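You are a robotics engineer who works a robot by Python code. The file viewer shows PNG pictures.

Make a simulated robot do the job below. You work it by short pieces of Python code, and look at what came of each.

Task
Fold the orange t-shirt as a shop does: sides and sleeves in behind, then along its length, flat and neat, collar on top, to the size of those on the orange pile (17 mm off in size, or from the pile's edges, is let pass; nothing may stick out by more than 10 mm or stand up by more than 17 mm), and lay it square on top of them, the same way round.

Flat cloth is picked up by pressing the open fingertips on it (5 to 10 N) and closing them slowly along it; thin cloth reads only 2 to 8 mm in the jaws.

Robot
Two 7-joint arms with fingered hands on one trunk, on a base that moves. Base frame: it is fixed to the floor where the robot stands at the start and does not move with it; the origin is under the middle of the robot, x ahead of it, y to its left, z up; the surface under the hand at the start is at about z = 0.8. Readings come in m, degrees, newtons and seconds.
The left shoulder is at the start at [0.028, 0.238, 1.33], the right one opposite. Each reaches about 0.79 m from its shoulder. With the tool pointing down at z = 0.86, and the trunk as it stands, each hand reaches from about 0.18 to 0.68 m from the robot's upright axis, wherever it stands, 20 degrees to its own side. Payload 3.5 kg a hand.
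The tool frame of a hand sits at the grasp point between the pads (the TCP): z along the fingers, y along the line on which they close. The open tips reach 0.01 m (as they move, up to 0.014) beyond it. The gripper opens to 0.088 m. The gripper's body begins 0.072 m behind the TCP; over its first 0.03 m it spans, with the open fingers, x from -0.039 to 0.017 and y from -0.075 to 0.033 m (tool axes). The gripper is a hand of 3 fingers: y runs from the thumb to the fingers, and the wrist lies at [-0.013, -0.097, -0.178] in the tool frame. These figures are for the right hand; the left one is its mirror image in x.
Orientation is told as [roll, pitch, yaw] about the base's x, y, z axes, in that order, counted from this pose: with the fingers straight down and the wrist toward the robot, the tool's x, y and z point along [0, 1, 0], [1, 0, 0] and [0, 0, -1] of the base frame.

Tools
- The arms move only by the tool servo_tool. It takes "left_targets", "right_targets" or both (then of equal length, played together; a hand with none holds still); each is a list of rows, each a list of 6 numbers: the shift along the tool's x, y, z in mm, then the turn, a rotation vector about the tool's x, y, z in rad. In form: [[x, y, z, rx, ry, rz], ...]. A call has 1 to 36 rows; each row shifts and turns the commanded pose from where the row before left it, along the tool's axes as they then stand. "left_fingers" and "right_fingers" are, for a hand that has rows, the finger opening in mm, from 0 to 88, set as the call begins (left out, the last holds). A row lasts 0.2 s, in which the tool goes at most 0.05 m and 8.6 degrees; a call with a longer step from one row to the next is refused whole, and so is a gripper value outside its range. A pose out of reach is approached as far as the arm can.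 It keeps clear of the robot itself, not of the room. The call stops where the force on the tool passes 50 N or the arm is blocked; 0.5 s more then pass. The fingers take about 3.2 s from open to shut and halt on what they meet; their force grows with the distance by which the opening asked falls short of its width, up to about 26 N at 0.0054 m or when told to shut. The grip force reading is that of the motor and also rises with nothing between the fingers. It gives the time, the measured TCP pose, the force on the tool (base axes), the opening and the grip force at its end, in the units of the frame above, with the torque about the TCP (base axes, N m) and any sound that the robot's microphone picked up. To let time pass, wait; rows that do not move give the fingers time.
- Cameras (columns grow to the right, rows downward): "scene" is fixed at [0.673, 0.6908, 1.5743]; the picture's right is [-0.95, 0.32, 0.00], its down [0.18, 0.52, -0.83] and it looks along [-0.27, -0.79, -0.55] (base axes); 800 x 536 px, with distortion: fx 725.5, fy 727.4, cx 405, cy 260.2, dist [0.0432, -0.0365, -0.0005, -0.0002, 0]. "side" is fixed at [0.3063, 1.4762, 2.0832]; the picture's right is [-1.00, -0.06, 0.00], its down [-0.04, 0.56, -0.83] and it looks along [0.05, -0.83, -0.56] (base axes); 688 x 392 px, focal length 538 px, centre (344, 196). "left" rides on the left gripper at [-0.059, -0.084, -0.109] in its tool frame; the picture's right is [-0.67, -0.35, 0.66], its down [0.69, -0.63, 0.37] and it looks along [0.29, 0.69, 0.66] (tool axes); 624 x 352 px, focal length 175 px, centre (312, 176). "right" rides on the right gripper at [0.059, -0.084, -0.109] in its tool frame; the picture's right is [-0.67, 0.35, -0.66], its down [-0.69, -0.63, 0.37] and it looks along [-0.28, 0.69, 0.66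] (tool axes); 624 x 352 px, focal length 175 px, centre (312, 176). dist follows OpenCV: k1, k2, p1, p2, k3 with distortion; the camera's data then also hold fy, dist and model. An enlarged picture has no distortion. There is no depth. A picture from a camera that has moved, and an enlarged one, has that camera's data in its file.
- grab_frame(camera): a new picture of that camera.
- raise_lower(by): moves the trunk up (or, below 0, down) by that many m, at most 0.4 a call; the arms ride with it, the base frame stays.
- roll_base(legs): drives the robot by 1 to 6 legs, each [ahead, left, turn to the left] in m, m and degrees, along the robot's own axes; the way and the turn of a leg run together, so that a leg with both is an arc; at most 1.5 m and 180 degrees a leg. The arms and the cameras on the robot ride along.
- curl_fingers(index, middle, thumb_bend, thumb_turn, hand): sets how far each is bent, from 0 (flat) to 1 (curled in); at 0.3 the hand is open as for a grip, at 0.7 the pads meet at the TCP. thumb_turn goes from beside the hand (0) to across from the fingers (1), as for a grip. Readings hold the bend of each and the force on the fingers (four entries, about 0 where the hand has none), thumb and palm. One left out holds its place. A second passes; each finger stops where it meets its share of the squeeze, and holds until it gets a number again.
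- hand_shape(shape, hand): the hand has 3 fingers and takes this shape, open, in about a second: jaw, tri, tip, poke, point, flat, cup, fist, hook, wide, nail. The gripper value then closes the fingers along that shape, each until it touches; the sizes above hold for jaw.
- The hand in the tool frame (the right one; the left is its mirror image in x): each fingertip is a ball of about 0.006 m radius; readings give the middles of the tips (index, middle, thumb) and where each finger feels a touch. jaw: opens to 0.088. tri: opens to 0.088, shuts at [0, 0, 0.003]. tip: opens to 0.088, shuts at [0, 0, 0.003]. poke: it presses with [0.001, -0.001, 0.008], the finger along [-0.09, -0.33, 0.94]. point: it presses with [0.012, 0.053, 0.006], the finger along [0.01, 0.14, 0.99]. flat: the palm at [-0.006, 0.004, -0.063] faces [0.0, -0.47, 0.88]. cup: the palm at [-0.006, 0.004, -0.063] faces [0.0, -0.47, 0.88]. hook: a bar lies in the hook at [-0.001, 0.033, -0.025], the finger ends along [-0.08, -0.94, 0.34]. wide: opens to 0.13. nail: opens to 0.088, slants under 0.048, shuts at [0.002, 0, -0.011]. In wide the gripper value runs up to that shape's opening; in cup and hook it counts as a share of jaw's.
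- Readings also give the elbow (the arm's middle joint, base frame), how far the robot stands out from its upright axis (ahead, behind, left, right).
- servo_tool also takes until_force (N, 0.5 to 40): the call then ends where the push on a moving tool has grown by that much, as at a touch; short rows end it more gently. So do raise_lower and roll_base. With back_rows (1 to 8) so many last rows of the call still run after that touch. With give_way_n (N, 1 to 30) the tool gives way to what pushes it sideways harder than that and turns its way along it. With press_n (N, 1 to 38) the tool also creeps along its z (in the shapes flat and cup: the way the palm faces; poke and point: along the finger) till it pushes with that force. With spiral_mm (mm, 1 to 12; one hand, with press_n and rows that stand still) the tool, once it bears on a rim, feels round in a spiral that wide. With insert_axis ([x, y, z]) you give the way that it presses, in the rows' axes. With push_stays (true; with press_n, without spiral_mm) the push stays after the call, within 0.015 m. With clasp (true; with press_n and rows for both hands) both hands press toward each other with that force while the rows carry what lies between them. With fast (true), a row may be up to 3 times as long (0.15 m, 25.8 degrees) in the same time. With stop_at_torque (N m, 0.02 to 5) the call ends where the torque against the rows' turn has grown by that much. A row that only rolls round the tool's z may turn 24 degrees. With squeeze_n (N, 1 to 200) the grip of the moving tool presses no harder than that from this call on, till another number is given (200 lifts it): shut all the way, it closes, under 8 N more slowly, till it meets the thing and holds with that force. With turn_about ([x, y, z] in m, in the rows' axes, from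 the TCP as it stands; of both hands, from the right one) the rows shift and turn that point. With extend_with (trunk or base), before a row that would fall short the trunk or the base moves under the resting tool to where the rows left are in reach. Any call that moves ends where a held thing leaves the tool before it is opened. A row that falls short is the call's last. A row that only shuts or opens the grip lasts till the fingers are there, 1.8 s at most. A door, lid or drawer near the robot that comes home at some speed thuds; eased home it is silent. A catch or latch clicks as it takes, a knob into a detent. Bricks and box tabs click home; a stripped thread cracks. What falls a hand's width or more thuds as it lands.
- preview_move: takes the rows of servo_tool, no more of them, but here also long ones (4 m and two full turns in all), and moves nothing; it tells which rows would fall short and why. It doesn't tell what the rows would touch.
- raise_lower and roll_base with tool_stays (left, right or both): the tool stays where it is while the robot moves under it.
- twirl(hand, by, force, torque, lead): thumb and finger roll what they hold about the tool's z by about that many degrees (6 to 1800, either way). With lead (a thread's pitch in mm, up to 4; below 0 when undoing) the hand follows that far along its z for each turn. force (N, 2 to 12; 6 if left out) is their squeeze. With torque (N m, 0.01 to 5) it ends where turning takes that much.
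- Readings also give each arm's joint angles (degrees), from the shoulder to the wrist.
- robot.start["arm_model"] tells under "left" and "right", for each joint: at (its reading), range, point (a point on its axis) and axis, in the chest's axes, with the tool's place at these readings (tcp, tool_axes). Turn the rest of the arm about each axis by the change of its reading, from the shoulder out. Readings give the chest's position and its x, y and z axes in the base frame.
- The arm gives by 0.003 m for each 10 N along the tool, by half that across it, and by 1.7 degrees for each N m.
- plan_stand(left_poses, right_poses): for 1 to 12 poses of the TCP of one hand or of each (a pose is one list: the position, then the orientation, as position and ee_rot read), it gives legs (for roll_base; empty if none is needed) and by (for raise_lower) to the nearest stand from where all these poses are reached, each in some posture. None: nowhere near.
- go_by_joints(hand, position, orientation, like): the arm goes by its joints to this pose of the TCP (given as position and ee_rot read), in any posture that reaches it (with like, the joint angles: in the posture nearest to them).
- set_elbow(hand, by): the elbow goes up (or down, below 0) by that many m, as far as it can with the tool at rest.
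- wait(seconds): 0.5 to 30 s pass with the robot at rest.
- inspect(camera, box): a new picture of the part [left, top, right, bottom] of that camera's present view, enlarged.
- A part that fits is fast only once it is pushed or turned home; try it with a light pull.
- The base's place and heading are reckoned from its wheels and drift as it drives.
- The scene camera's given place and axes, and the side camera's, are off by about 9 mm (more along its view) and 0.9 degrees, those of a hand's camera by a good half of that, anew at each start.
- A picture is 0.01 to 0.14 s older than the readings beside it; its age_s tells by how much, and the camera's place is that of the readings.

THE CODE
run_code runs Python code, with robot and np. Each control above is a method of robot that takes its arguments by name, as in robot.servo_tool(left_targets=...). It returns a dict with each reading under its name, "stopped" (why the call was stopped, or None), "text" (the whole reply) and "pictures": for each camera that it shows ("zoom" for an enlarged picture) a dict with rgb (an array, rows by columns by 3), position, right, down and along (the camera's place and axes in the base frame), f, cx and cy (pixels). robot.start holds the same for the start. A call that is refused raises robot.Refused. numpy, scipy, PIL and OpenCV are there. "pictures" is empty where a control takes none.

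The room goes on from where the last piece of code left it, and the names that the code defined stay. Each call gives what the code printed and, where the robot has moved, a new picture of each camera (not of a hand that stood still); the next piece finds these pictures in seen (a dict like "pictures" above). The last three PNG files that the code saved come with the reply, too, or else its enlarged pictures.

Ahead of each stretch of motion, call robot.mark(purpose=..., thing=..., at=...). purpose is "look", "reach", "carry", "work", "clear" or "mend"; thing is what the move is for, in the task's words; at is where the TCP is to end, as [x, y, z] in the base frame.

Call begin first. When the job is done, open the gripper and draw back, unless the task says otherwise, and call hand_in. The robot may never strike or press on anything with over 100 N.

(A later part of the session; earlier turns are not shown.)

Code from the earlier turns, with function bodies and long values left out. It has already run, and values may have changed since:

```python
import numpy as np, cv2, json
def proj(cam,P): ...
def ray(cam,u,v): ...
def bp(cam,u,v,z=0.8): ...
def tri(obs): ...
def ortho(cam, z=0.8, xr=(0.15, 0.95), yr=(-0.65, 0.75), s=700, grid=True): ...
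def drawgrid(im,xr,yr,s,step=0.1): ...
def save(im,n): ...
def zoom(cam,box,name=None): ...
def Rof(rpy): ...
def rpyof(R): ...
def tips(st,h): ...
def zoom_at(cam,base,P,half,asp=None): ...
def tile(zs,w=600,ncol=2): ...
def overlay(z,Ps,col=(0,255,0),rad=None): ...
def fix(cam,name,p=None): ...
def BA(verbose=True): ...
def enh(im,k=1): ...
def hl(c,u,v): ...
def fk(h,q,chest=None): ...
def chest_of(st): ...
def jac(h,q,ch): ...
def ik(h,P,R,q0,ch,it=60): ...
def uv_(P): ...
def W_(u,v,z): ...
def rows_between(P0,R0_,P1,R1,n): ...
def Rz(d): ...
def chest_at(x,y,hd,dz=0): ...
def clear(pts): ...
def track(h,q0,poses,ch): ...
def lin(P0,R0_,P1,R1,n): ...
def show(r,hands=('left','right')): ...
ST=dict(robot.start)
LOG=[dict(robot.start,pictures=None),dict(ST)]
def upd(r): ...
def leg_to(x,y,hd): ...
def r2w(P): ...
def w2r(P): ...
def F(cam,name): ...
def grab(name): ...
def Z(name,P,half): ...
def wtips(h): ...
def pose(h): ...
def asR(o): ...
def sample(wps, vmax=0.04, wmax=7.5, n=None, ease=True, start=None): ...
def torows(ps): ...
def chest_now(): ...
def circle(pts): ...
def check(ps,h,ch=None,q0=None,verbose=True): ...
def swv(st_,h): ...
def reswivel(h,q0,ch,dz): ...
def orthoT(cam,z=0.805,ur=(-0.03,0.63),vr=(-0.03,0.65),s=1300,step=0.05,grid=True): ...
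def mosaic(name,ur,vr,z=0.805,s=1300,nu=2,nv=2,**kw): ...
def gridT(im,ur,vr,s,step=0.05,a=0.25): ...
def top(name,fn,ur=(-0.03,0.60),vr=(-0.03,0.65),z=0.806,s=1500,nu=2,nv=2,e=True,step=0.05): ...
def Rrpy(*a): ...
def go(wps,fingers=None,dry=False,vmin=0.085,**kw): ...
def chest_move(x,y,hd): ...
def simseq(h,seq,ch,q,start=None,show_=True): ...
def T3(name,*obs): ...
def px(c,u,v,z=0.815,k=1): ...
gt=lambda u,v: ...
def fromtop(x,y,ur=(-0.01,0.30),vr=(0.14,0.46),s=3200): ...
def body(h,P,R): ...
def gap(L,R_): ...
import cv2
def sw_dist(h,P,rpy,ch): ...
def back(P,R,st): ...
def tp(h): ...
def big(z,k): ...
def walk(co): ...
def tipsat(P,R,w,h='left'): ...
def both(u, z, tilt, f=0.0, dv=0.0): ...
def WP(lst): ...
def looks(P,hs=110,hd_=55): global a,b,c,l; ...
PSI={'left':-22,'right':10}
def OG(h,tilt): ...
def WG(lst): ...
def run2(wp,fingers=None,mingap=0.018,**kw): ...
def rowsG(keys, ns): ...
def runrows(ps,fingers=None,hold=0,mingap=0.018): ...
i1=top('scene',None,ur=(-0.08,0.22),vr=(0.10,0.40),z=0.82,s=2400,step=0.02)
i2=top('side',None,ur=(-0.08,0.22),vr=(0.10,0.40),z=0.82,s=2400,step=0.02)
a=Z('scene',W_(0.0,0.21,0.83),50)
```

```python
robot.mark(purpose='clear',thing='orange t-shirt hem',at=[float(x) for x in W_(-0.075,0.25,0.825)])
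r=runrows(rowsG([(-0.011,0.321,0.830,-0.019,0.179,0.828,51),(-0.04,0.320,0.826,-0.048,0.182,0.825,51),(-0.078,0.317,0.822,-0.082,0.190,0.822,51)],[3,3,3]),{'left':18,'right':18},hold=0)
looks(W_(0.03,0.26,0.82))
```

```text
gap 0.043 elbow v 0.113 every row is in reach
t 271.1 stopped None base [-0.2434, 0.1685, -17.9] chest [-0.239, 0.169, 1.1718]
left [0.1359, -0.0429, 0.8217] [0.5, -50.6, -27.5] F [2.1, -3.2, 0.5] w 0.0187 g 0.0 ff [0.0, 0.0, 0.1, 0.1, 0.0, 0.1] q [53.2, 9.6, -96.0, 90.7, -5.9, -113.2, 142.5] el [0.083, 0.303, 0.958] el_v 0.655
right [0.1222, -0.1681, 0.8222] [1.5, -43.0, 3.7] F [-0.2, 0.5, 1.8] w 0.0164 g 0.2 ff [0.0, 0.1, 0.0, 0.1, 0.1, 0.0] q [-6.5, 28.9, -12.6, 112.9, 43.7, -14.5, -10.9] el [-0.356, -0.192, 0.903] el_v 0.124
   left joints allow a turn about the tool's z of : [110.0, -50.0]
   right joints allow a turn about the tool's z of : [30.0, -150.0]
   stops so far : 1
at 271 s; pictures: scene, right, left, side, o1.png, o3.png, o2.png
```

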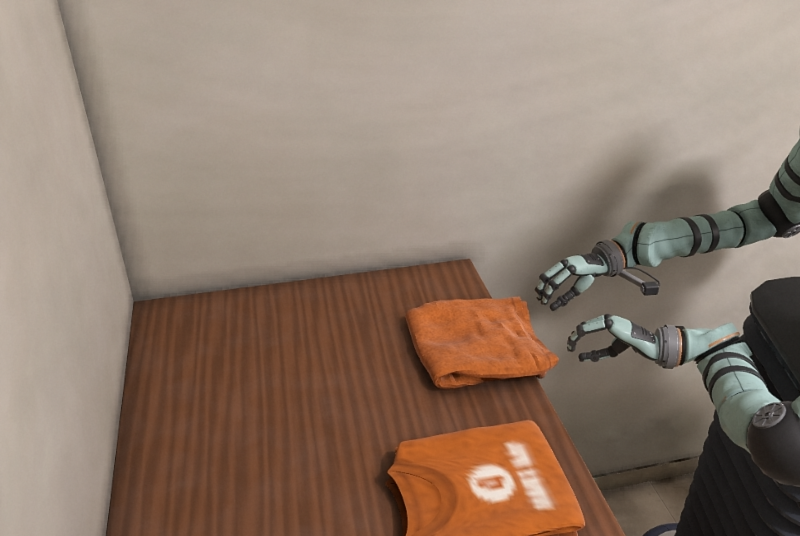

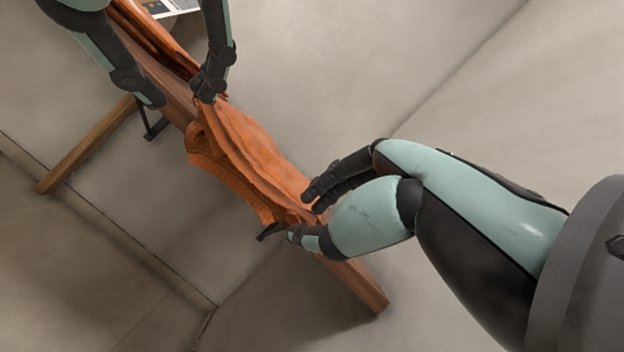

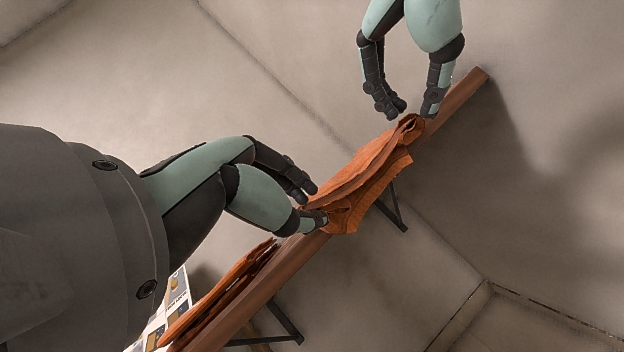

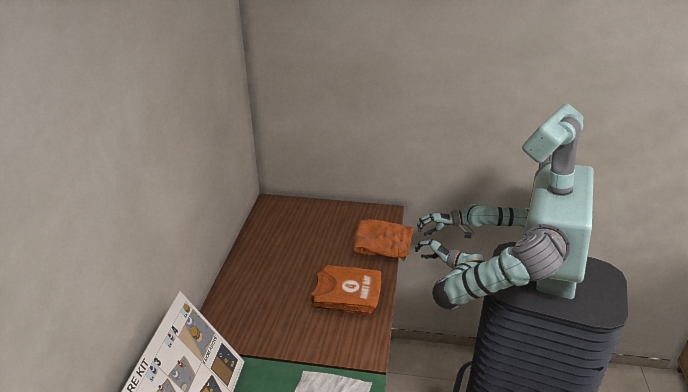

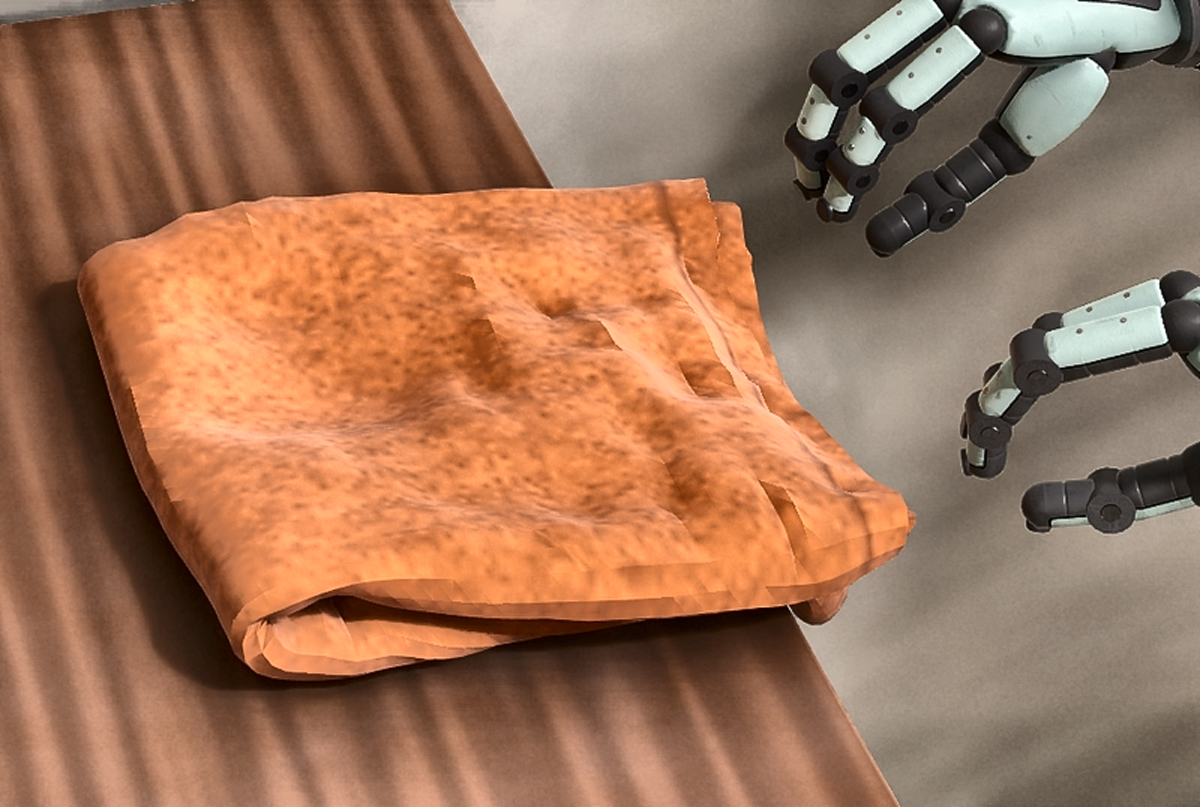

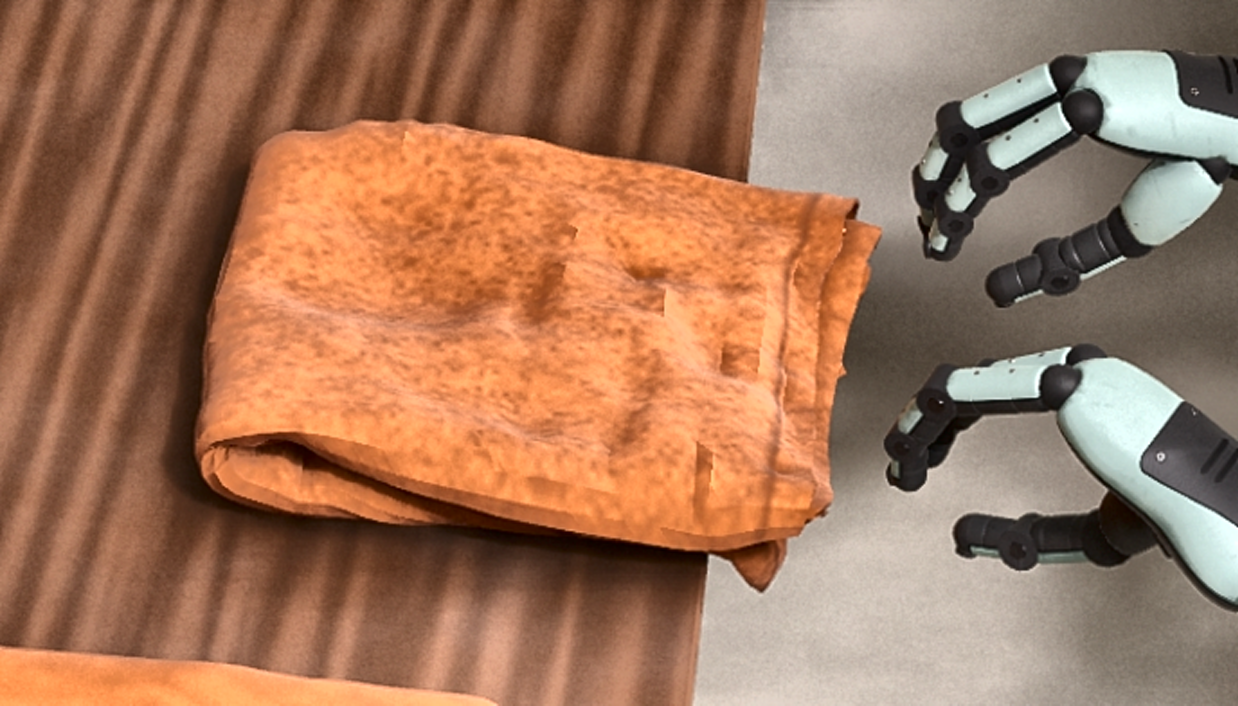

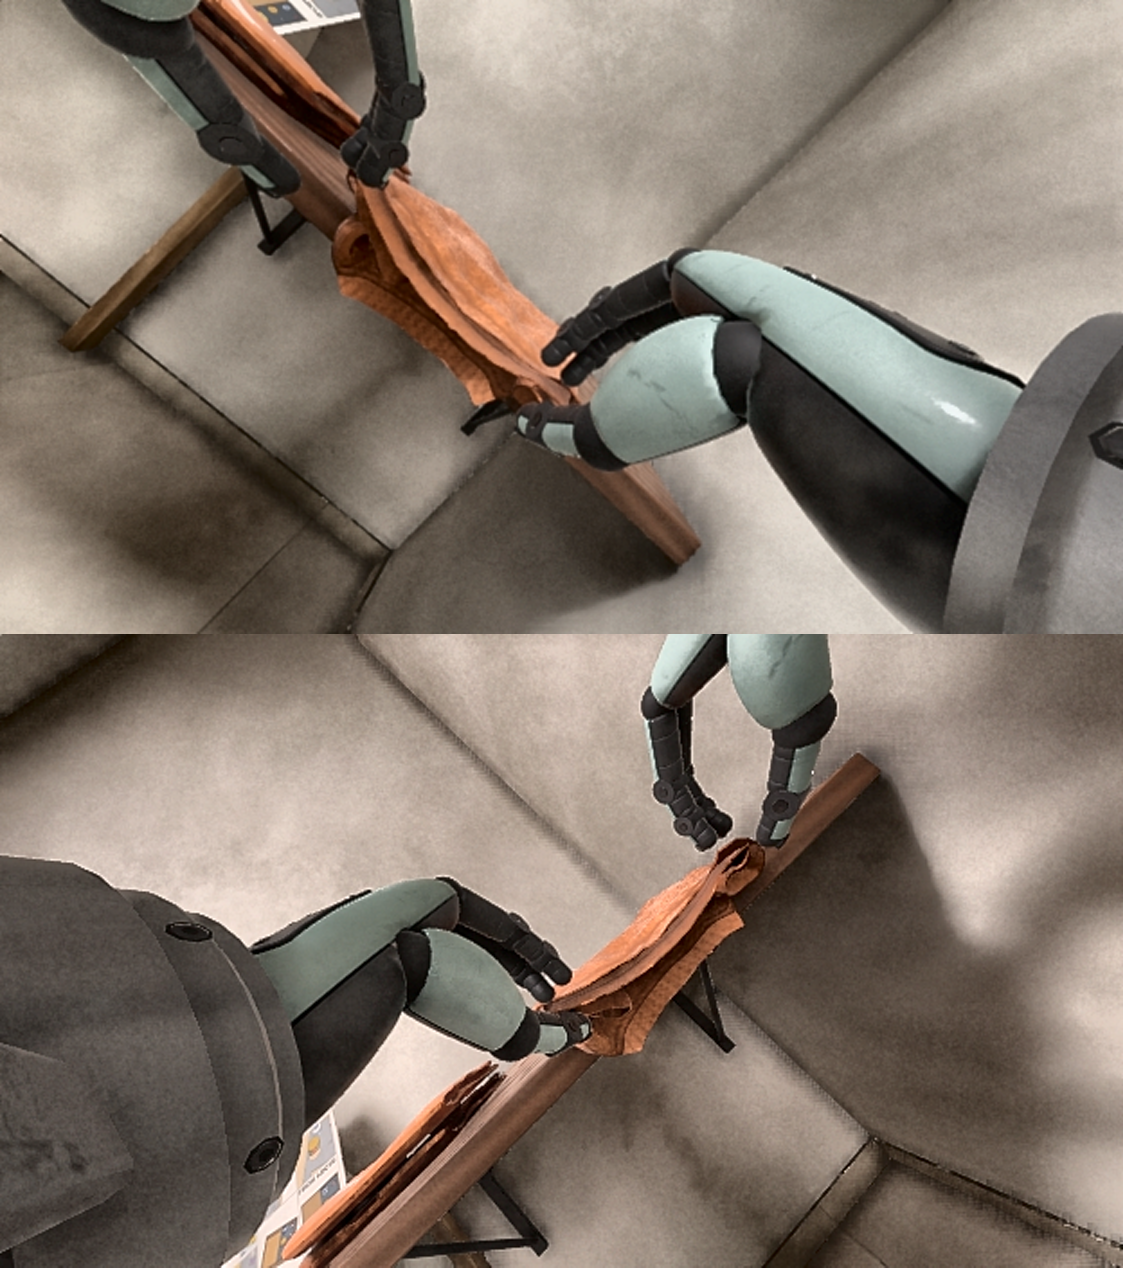

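```python
i1=top('scene',None,ur=(-0.08,0.22),vr=(0.10,0.40),z=0.82,s=2400,step=0.02)
i2=top('side',None,ur=(-0.08,0.22),vr=(0.10,0.40),z=0.82,s=2400,step=0.02)
save(np.hstack([i1,i2]),'o1.png')
zr=Z('right',W_(-0.03,0.255,0.795),110); zl=Z('left',W_(-0.03,0.255,0.795),110)
save(big(zr,2),'o2.png'); save(big(zl,2),'o3.png'); print(zr['rgb'].shape)
```

```text
(352, 624, 3)
at 271 s; pictures: o1.png, o2.png, o3.png
```

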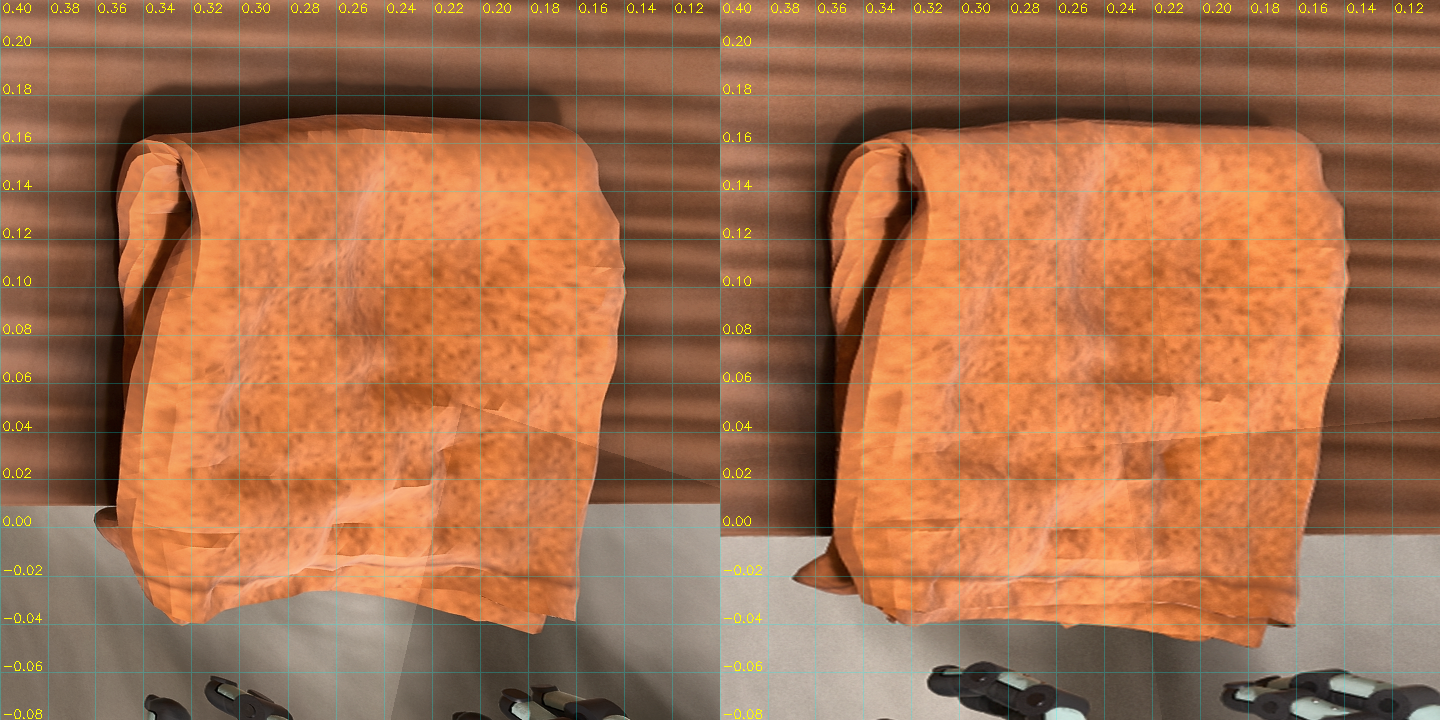

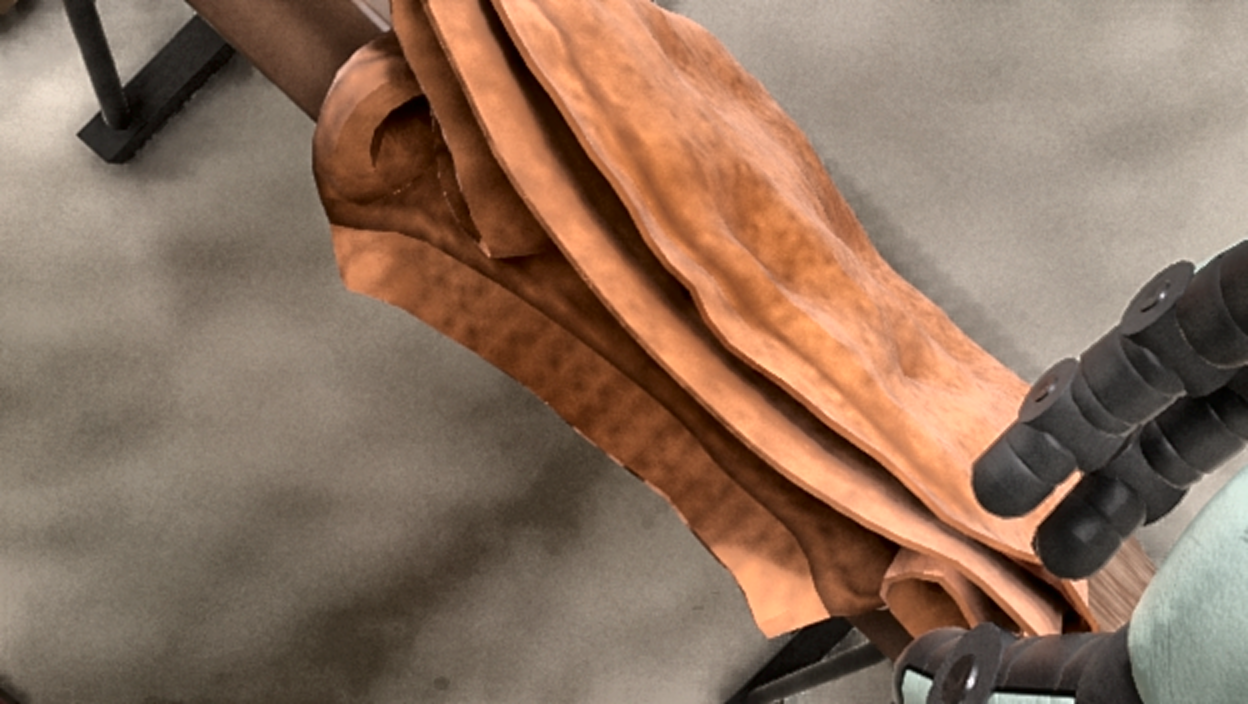

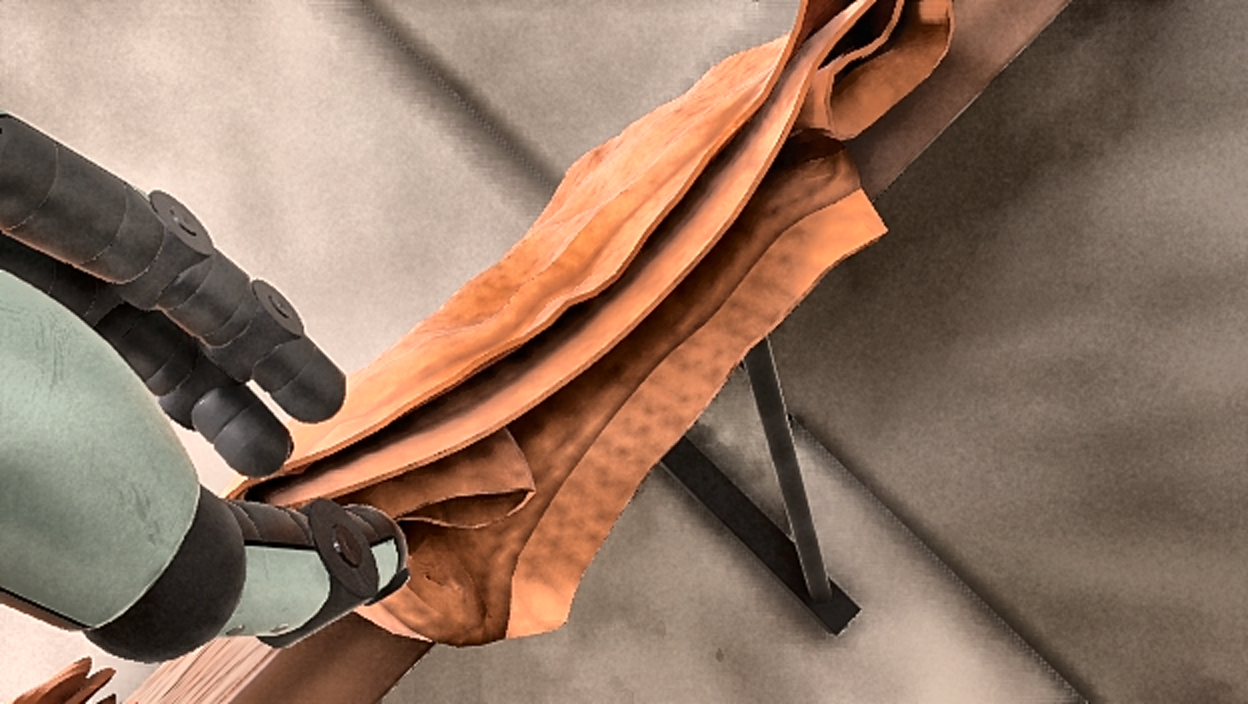

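```python
pNL=T3('neckL',(zr,347,290,2),(zl,566,625,2))
pNR=T3('neckR',(zr,768,637,2),(zl,887,232,2))
T3('collar seam L',(zr,331,227,2),(zl,506,638,2))
T3('collar seam R',(zr,831,617,2),(zl,862,190,2))
T3('flap tip L',(zr,492,258,2),(zl,534,490,2))
print(ST['robot x, y, heading'], pose('left')[0],pose('right')[0])
print(PSI)
```

```text
neckL [-0.017  0.301] z 0.7636 [0.001 0.001]
neckR [-0.038  0.202] z 0.7779 [0. 0.]
collar seam L [-0.015  0.312] z 0.7696 [0. 0.]
collar seam R [-0.033  0.196] z 0.7861 [0. 0.]
flap tip L [-0.019  0.286] z 0.7875 [0. 0.]
[-0.2434, 0.1685, -17.9] [ 0.139 -0.042  0.822] [ 0.125 -0.167  0.822]
{'left': -22, 'right': 10}
at 271 s; pictures: none, as the robot has not moved
```

```python
z1=Z('right',W_(-0.025,0.315,0.805),55); z2=Z('left',W_(-0.03,0.19,0.805),50)
z3=Z('left',W_(-0.025,0.315,0.805),60); z4=Z('right',W_(-0.03,0.19,0.805),60)
save(np.vstack([big(z1,1.8),big(z3,1.8)]),'o1.png'); save(np.vstack([big(z2,1.8),big(z4,1.8)]),'o2.png')
a=Z('scene',W_(-0.01,0.32,0.805),40); c=Z('side',W_(-0.01,0.32,0.805),22)
save(np.vstack([big(a,1.2)[:, :960],cv2.resize(big(c,1.5),(960,547))]),'o3.png')
print(len(LOG), type(LOG[-1]))
```

```text
103 <class 'dict'>
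at 271 s; pictures: o1.png, o2.png, o3.png
```

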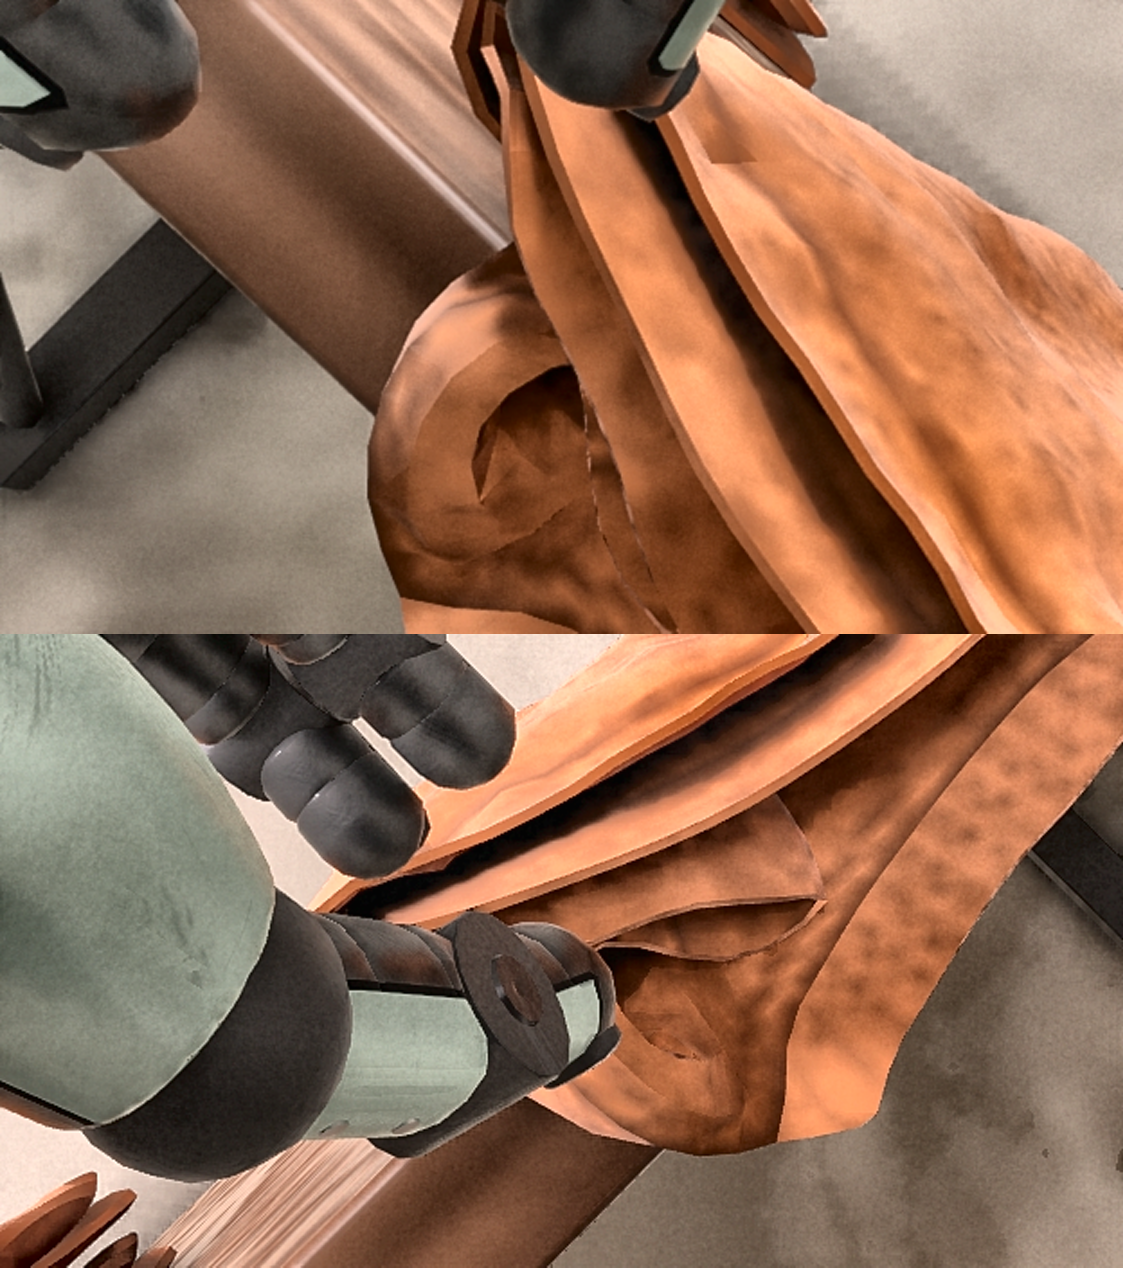

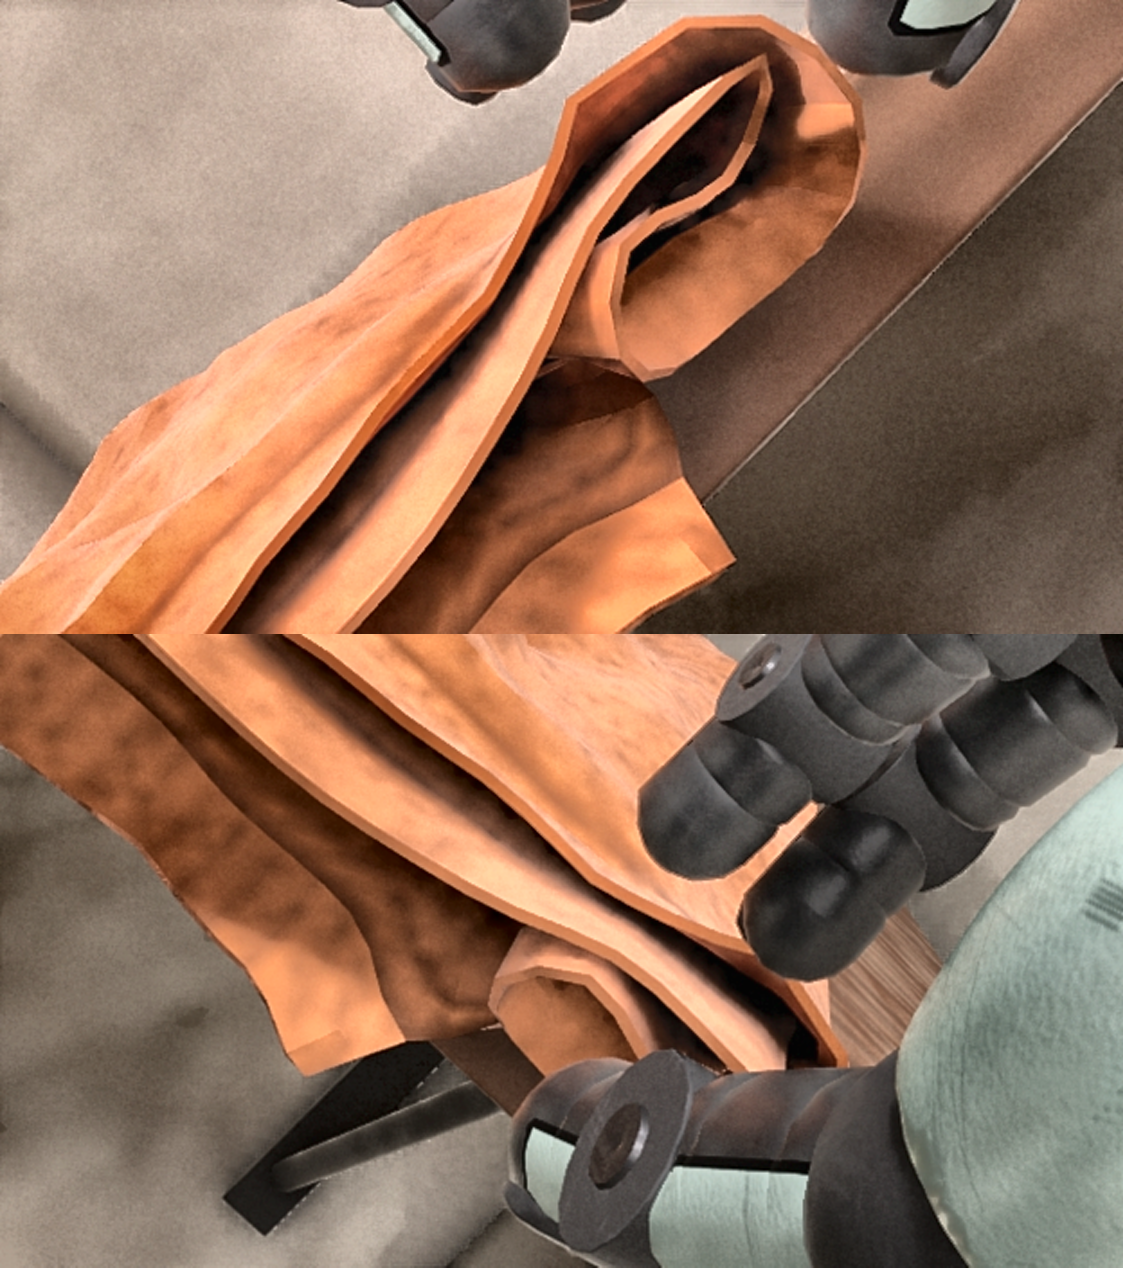

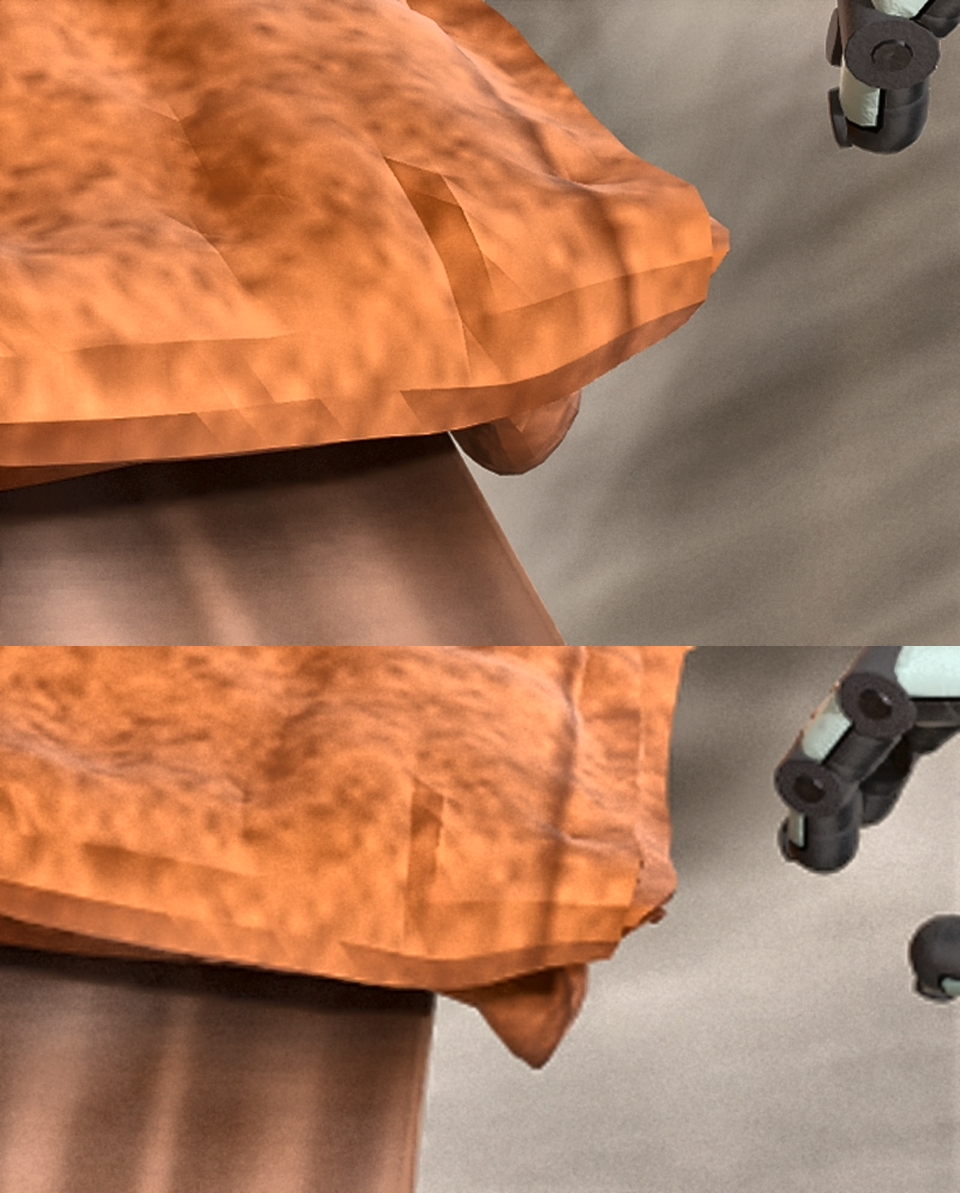

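```python
print([k for k in LOG[-1].keys()][:40])
for i,r_ in enumerate(LOG[-32:]):
    try:
        s=''
        for h in ('left','right'):
            P=np.array(r_[h+'_position']); s+=' %s %s %.3f %s w%.3f|'%(h[0],uv_(P),P[2],np.round(r_[h+'_ee_rot']),r_.get(h+'_opening',r_.get(h+'_gripper',-1)))
        print(r_.get('time'),s)
    except Exception as e: print('x',e); break
T3('flapR tip',(z2,645,378,1.8),(z4,492,1008-634,1.8))
T3('flapL tip',(z1,660,620,1.8),(z3,822,905-634,1.8))
T3('roll inner',(z1,483,500,1.8),(z3,690,1057-634,1.8))
```

```text
['stopped', 'text', 'clock', 'left_position', 'left_ee_rot', 'left_ft_force', 'left_torque', 'left_width', 'left_grasp_force', 'left_shape', 'left_bend', 'left_finger forces', 'left_fingertips', 'left_joint angles', 'left_elbow', 'right_position', 'right_ee_rot', 'right_ft_force', 'right_torque', 'right_width', 'right_grasp_force', 'right_shape', 'right_bend', 'right_finger forces', 'right_fingertips', 'right_joint angles', 'right_elbow', 'trunk travel left (down, up)', 'robot x, y, heading', 'stands out', 'chest position', 'chest axes', 'pictures', 'arm_model', 'the right forearm leant on something, up to 53 N', 'stops so far', 'the right forearm leant on something, up to 13 N', "left joints allow a turn about the tool's z of", "right joints allow a turn about the tool's z of", 'stopped in row 7 (right hand)']
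None  l [0.357 0.347] 0.833 [ 20.  -3. -85.] w-1.000| r [0.372 0.213] 0.837 [ 17.  -4. -82.] w-1.000|
None  l [0.357 0.347] 0.833 [ 20.  -3. -85.] w-1.000| r [0.354 0.196] 0.878 [ 17.  -4. -81.] w-1.000|
None  l [0.357 0.346] 0.833 [ 20.  -3. -85.] w-1.000| r [0.372 0.191] 0.865 [ 0. -0. 10.] w-1.000|
None  l [0.357 0.346] 0.833 [ 20.  -3. -85.] w-1.000| r [0.372 0.192] 0.865 [ 0. -0. 10.] w-1.000|
None  l [0.36  0.295] 0.837 [ 20.  -3. -86.] w-1.000| r [0.374 0.197] 0.813 [ 0. -0. 10.] w-1.000|
None  l [0.362 0.318] 0.870 [  0.  -0. -35.] w-1.000| r [0.374 0.197] 0.813 [ 0. -0. 10.] w-1.000|
None  l [0.207 0.292] 0.848 [ 15.  27. -93.] w-1.000| r [0.374 0.196] 0.813 [ 0. -0. 10.] w-1.000|
None  l [0.207 0.294] 0.825 [ 15.  28. -93.] w-1.000| r [0.374 0.196] 0.813 [ 0. -0. 10.] w-1.000|
None  l [0.207 0.294] 0.826 [ 15.  27. -93.] w-1.000| r [0.374 0.196] 0.813 [ 0. -0. 10.] w-1.000|
None  l [0.207 0.306] 0.820 [ 12.  14. -93.] w-1.000| r [0.374 0.197] 0.813 [ 0. -0. 10.] w-1.000|
None  l [0.206 0.295] 0.817 [ 13.  13. -93.] w-1.000| r [0.374 0.197] 0.813 [ 0. -0. 10.] w-1.000|
None  l [0.207 0.264] 0.820 [ 12.   4. -93.] w-1.000| r [0.374 0.197] 0.813 [ 0. -0. 10.] w-1.000|
None  l [0.354 0.312] 0.868 [  0.  -0. -35.] w-1.000| r [0.374 0.197] 0.813 [ 0. -0. 10.] w-1.000|
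None  l [0.366 0.315] 0.810 [  0.   0. -35.] w-1.000| r [0.374 0.197] 0.812 [ 0.  0. 10.] w-1.000|
None  l [0.35  0.315] 0.811 [  0.   0. -35.] w-1.000| r [0.358 0.198] 0.812 [ 0. -0. 10.] w-1.000|
None  l [0.281 0.313] 0.934 [  5.  -9. -36.] w-1.000| r [0.285 0.195] 0.932 [-2. -9. 11.] w-1.000|
None  l [0.129 0.314] 0.934 [  5.  -9. -35.] w-1.000| r [0.134 0.196] 0.932 [-2. -9. 11.] w-1.000|
None  l [0.036 0.316] 0.934 [  5.  -9. -35.] w-1.000| r [0.042 0.198] 0.932 [-2. -9. 11.] w-1.000|
None  l [0.09  0.311] 0.952 [  7. -12. -36.] w-1.000| r [0.088 0.194] 0.952 [ -4. -13.  10.] w-1.000|
None  l [-0.002  0.309] 0.843 [ 28. -38. -45.] w-1.000| r [-0.008  0.192] 0.842 [-15. -44.  16.] w-1.000|
None  l [-0.07  0.31] 0.843 [ 27. -39. -45.] w-1.000| r [-0.076  0.193] 0.844 [-15. -44.  16.] w-1.000|
None  l [-0.022  0.309] 0.824 [  1. -52. -28.] w-1.000| r [-0.035  0.195] 0.812 [  2. -44.   4.] w-1.000|
None  l [-0.024  0.307] 0.831 [  1. -52. -28.] w-1.000| r [-0.042  0.199] 0.826 [  2. -44.   4.] w-1.000|
None  l [0.105 0.311] 0.962 [-12. -22. -20.] w-1.000| r [0.104 0.193] 0.963 [  6. -12.   2.] w-1.000|
None  l [0.113 0.311] 0.972 [-13. -18. -20.] w-1.000| r [0.131 0.191] 0.985 [ 6. -9.  2.] w-1.000|
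None  l [-0.012  0.311] 0.838 [  1. -51. -27.] w-1.000| r [-0.012  0.192] 0.834 [  2. -44.   3.] w-1.000|
None  l [-0.075  0.31 ] 0.832 [  1. -51. -27.] w-1.000| r [-0.078  0.191] 0.829 [  1. -43.   4.] w-1.000|
None  l [-0.013  0.331] 0.821 [  1. -51. -27.] w-1.000| r [-0.023  0.19 ] 0.819 [  2. -43.   4.] w-1.000|
None  l [-0.012  0.329] 0.826 [  1. -51. -28.] w-1.000| r [-0.025  0.19 ] 0.827 [  1. -43.   4.] w-1.000|
None  l [0.003 0.319] 0.886 [  0. -51. -27.] w-1.000| r [-0.006  0.178] 0.885 [  1. -43.   4.] w-1.000|
None  l [-0.014  0.32 ] 0.833 [  1. -51. -28.] w-1.000| r [-0.022  0.177] 0.831 [  2. -43.   3.] w-1.000|
None  l [-0.082  0.315] 0.822 [  0. -51. -28.] w-1.000| r [-0.084  0.189] 0.822 [  2. -43.   4.] w-1.000|
flapR tip [-0.036  0.192] z 0.7965 [0. 0.]
flapL tip [-0.026  0.288] z 0.7893 [0.001 0.001]
roll inner [-0.017  0.312] z 0.7845 [0. 0.]
at 271 s; pictures: none, as the robot has not moved
```

```python
for h,(P,w) in {'left':((-0.0175,0.322,0.819),52),'right':((-0.017,0.183,0.8185),58)}.items():
    print(h,tipsat(W_(*P),OG(h,51 if h=='left' else 43),w,h))
robot.mark(purpose='mend',thing='orange t-shirt hem',at=[float(x) for x in W_(-0.017,0.25,0.819)])
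r=runrows(rowsG([(-0.070,0.319,0.821,-0.074,0.188,0.821,51),(-0.0175,0.322,0.819,-0.017,0.183,0.8185,51)],[4,4]),{'left':52,'right':58},hold=1)
print(tp('left'),tp('right'))
looks(W_(0.03,0.26,0.82))
```

```text
left [[0.0018, 0.3087, 0.8416], [0.0074, 0.3215, 0.8414], [-0.0343, 0.329, 0.7926]]
right [[0.0097, 0.1923, 0.84], [0.0125, 0.1786, 0.8393], [-0.0406, 0.1794, 0.7928]]
gap 0.042 elbow v 0.114 every row is in reach
t 273.4 stopped None base [-0.2434, 0.1685, -17.9] chest [-0.2385, 0.1689, 1.1711]
left [0.1978, -0.0427, 0.8197] [0.6, -51.0, -27.7] F [0.9, -3.6, 1.3] w 0.0507 g 0.0 ff [0.0, 0.0, 0.0, 0.1, 0.0, 0.0] q [58.9, 13.1, -96.3, 85.8, -5.6, -104.3, 144.4] el [0.109, 0.306, 0.982] el_v 0.661
right [0.1855, -0.1815, 0.8189] [1.6, -43.0, 4.1] F [0.4, 0.4, 1.4] w 0.0616 g 0.0 ff [0.0, 0.0, 0.0, 0.0, 0.0, 0.1] q [5.3, 28.1, -14.0, 101.9, 47.8, -15.2, -12.7] el [-0.293, -0.206, 0.898] el_v 0.116
   left joints allow a turn about the tool's z of : [120.0, -60.0]
   right joints allow a turn about the tool's z of : [30.0, -260.0]
   stops so far : 1
[[0.0019, 0.3095, 0.8422], [0.0084, 0.3232, 0.8426], [-0.0336, 0.3301, 0.7925]] [[0.0094, 0.1926, 0.84], [0.0118, 0.1785, 0.8407], [-0.0415, 0.1781, 0.7924]]
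at 273 s; pictures: scene, right, left, side, o1.png, o3.png, o2.png
```

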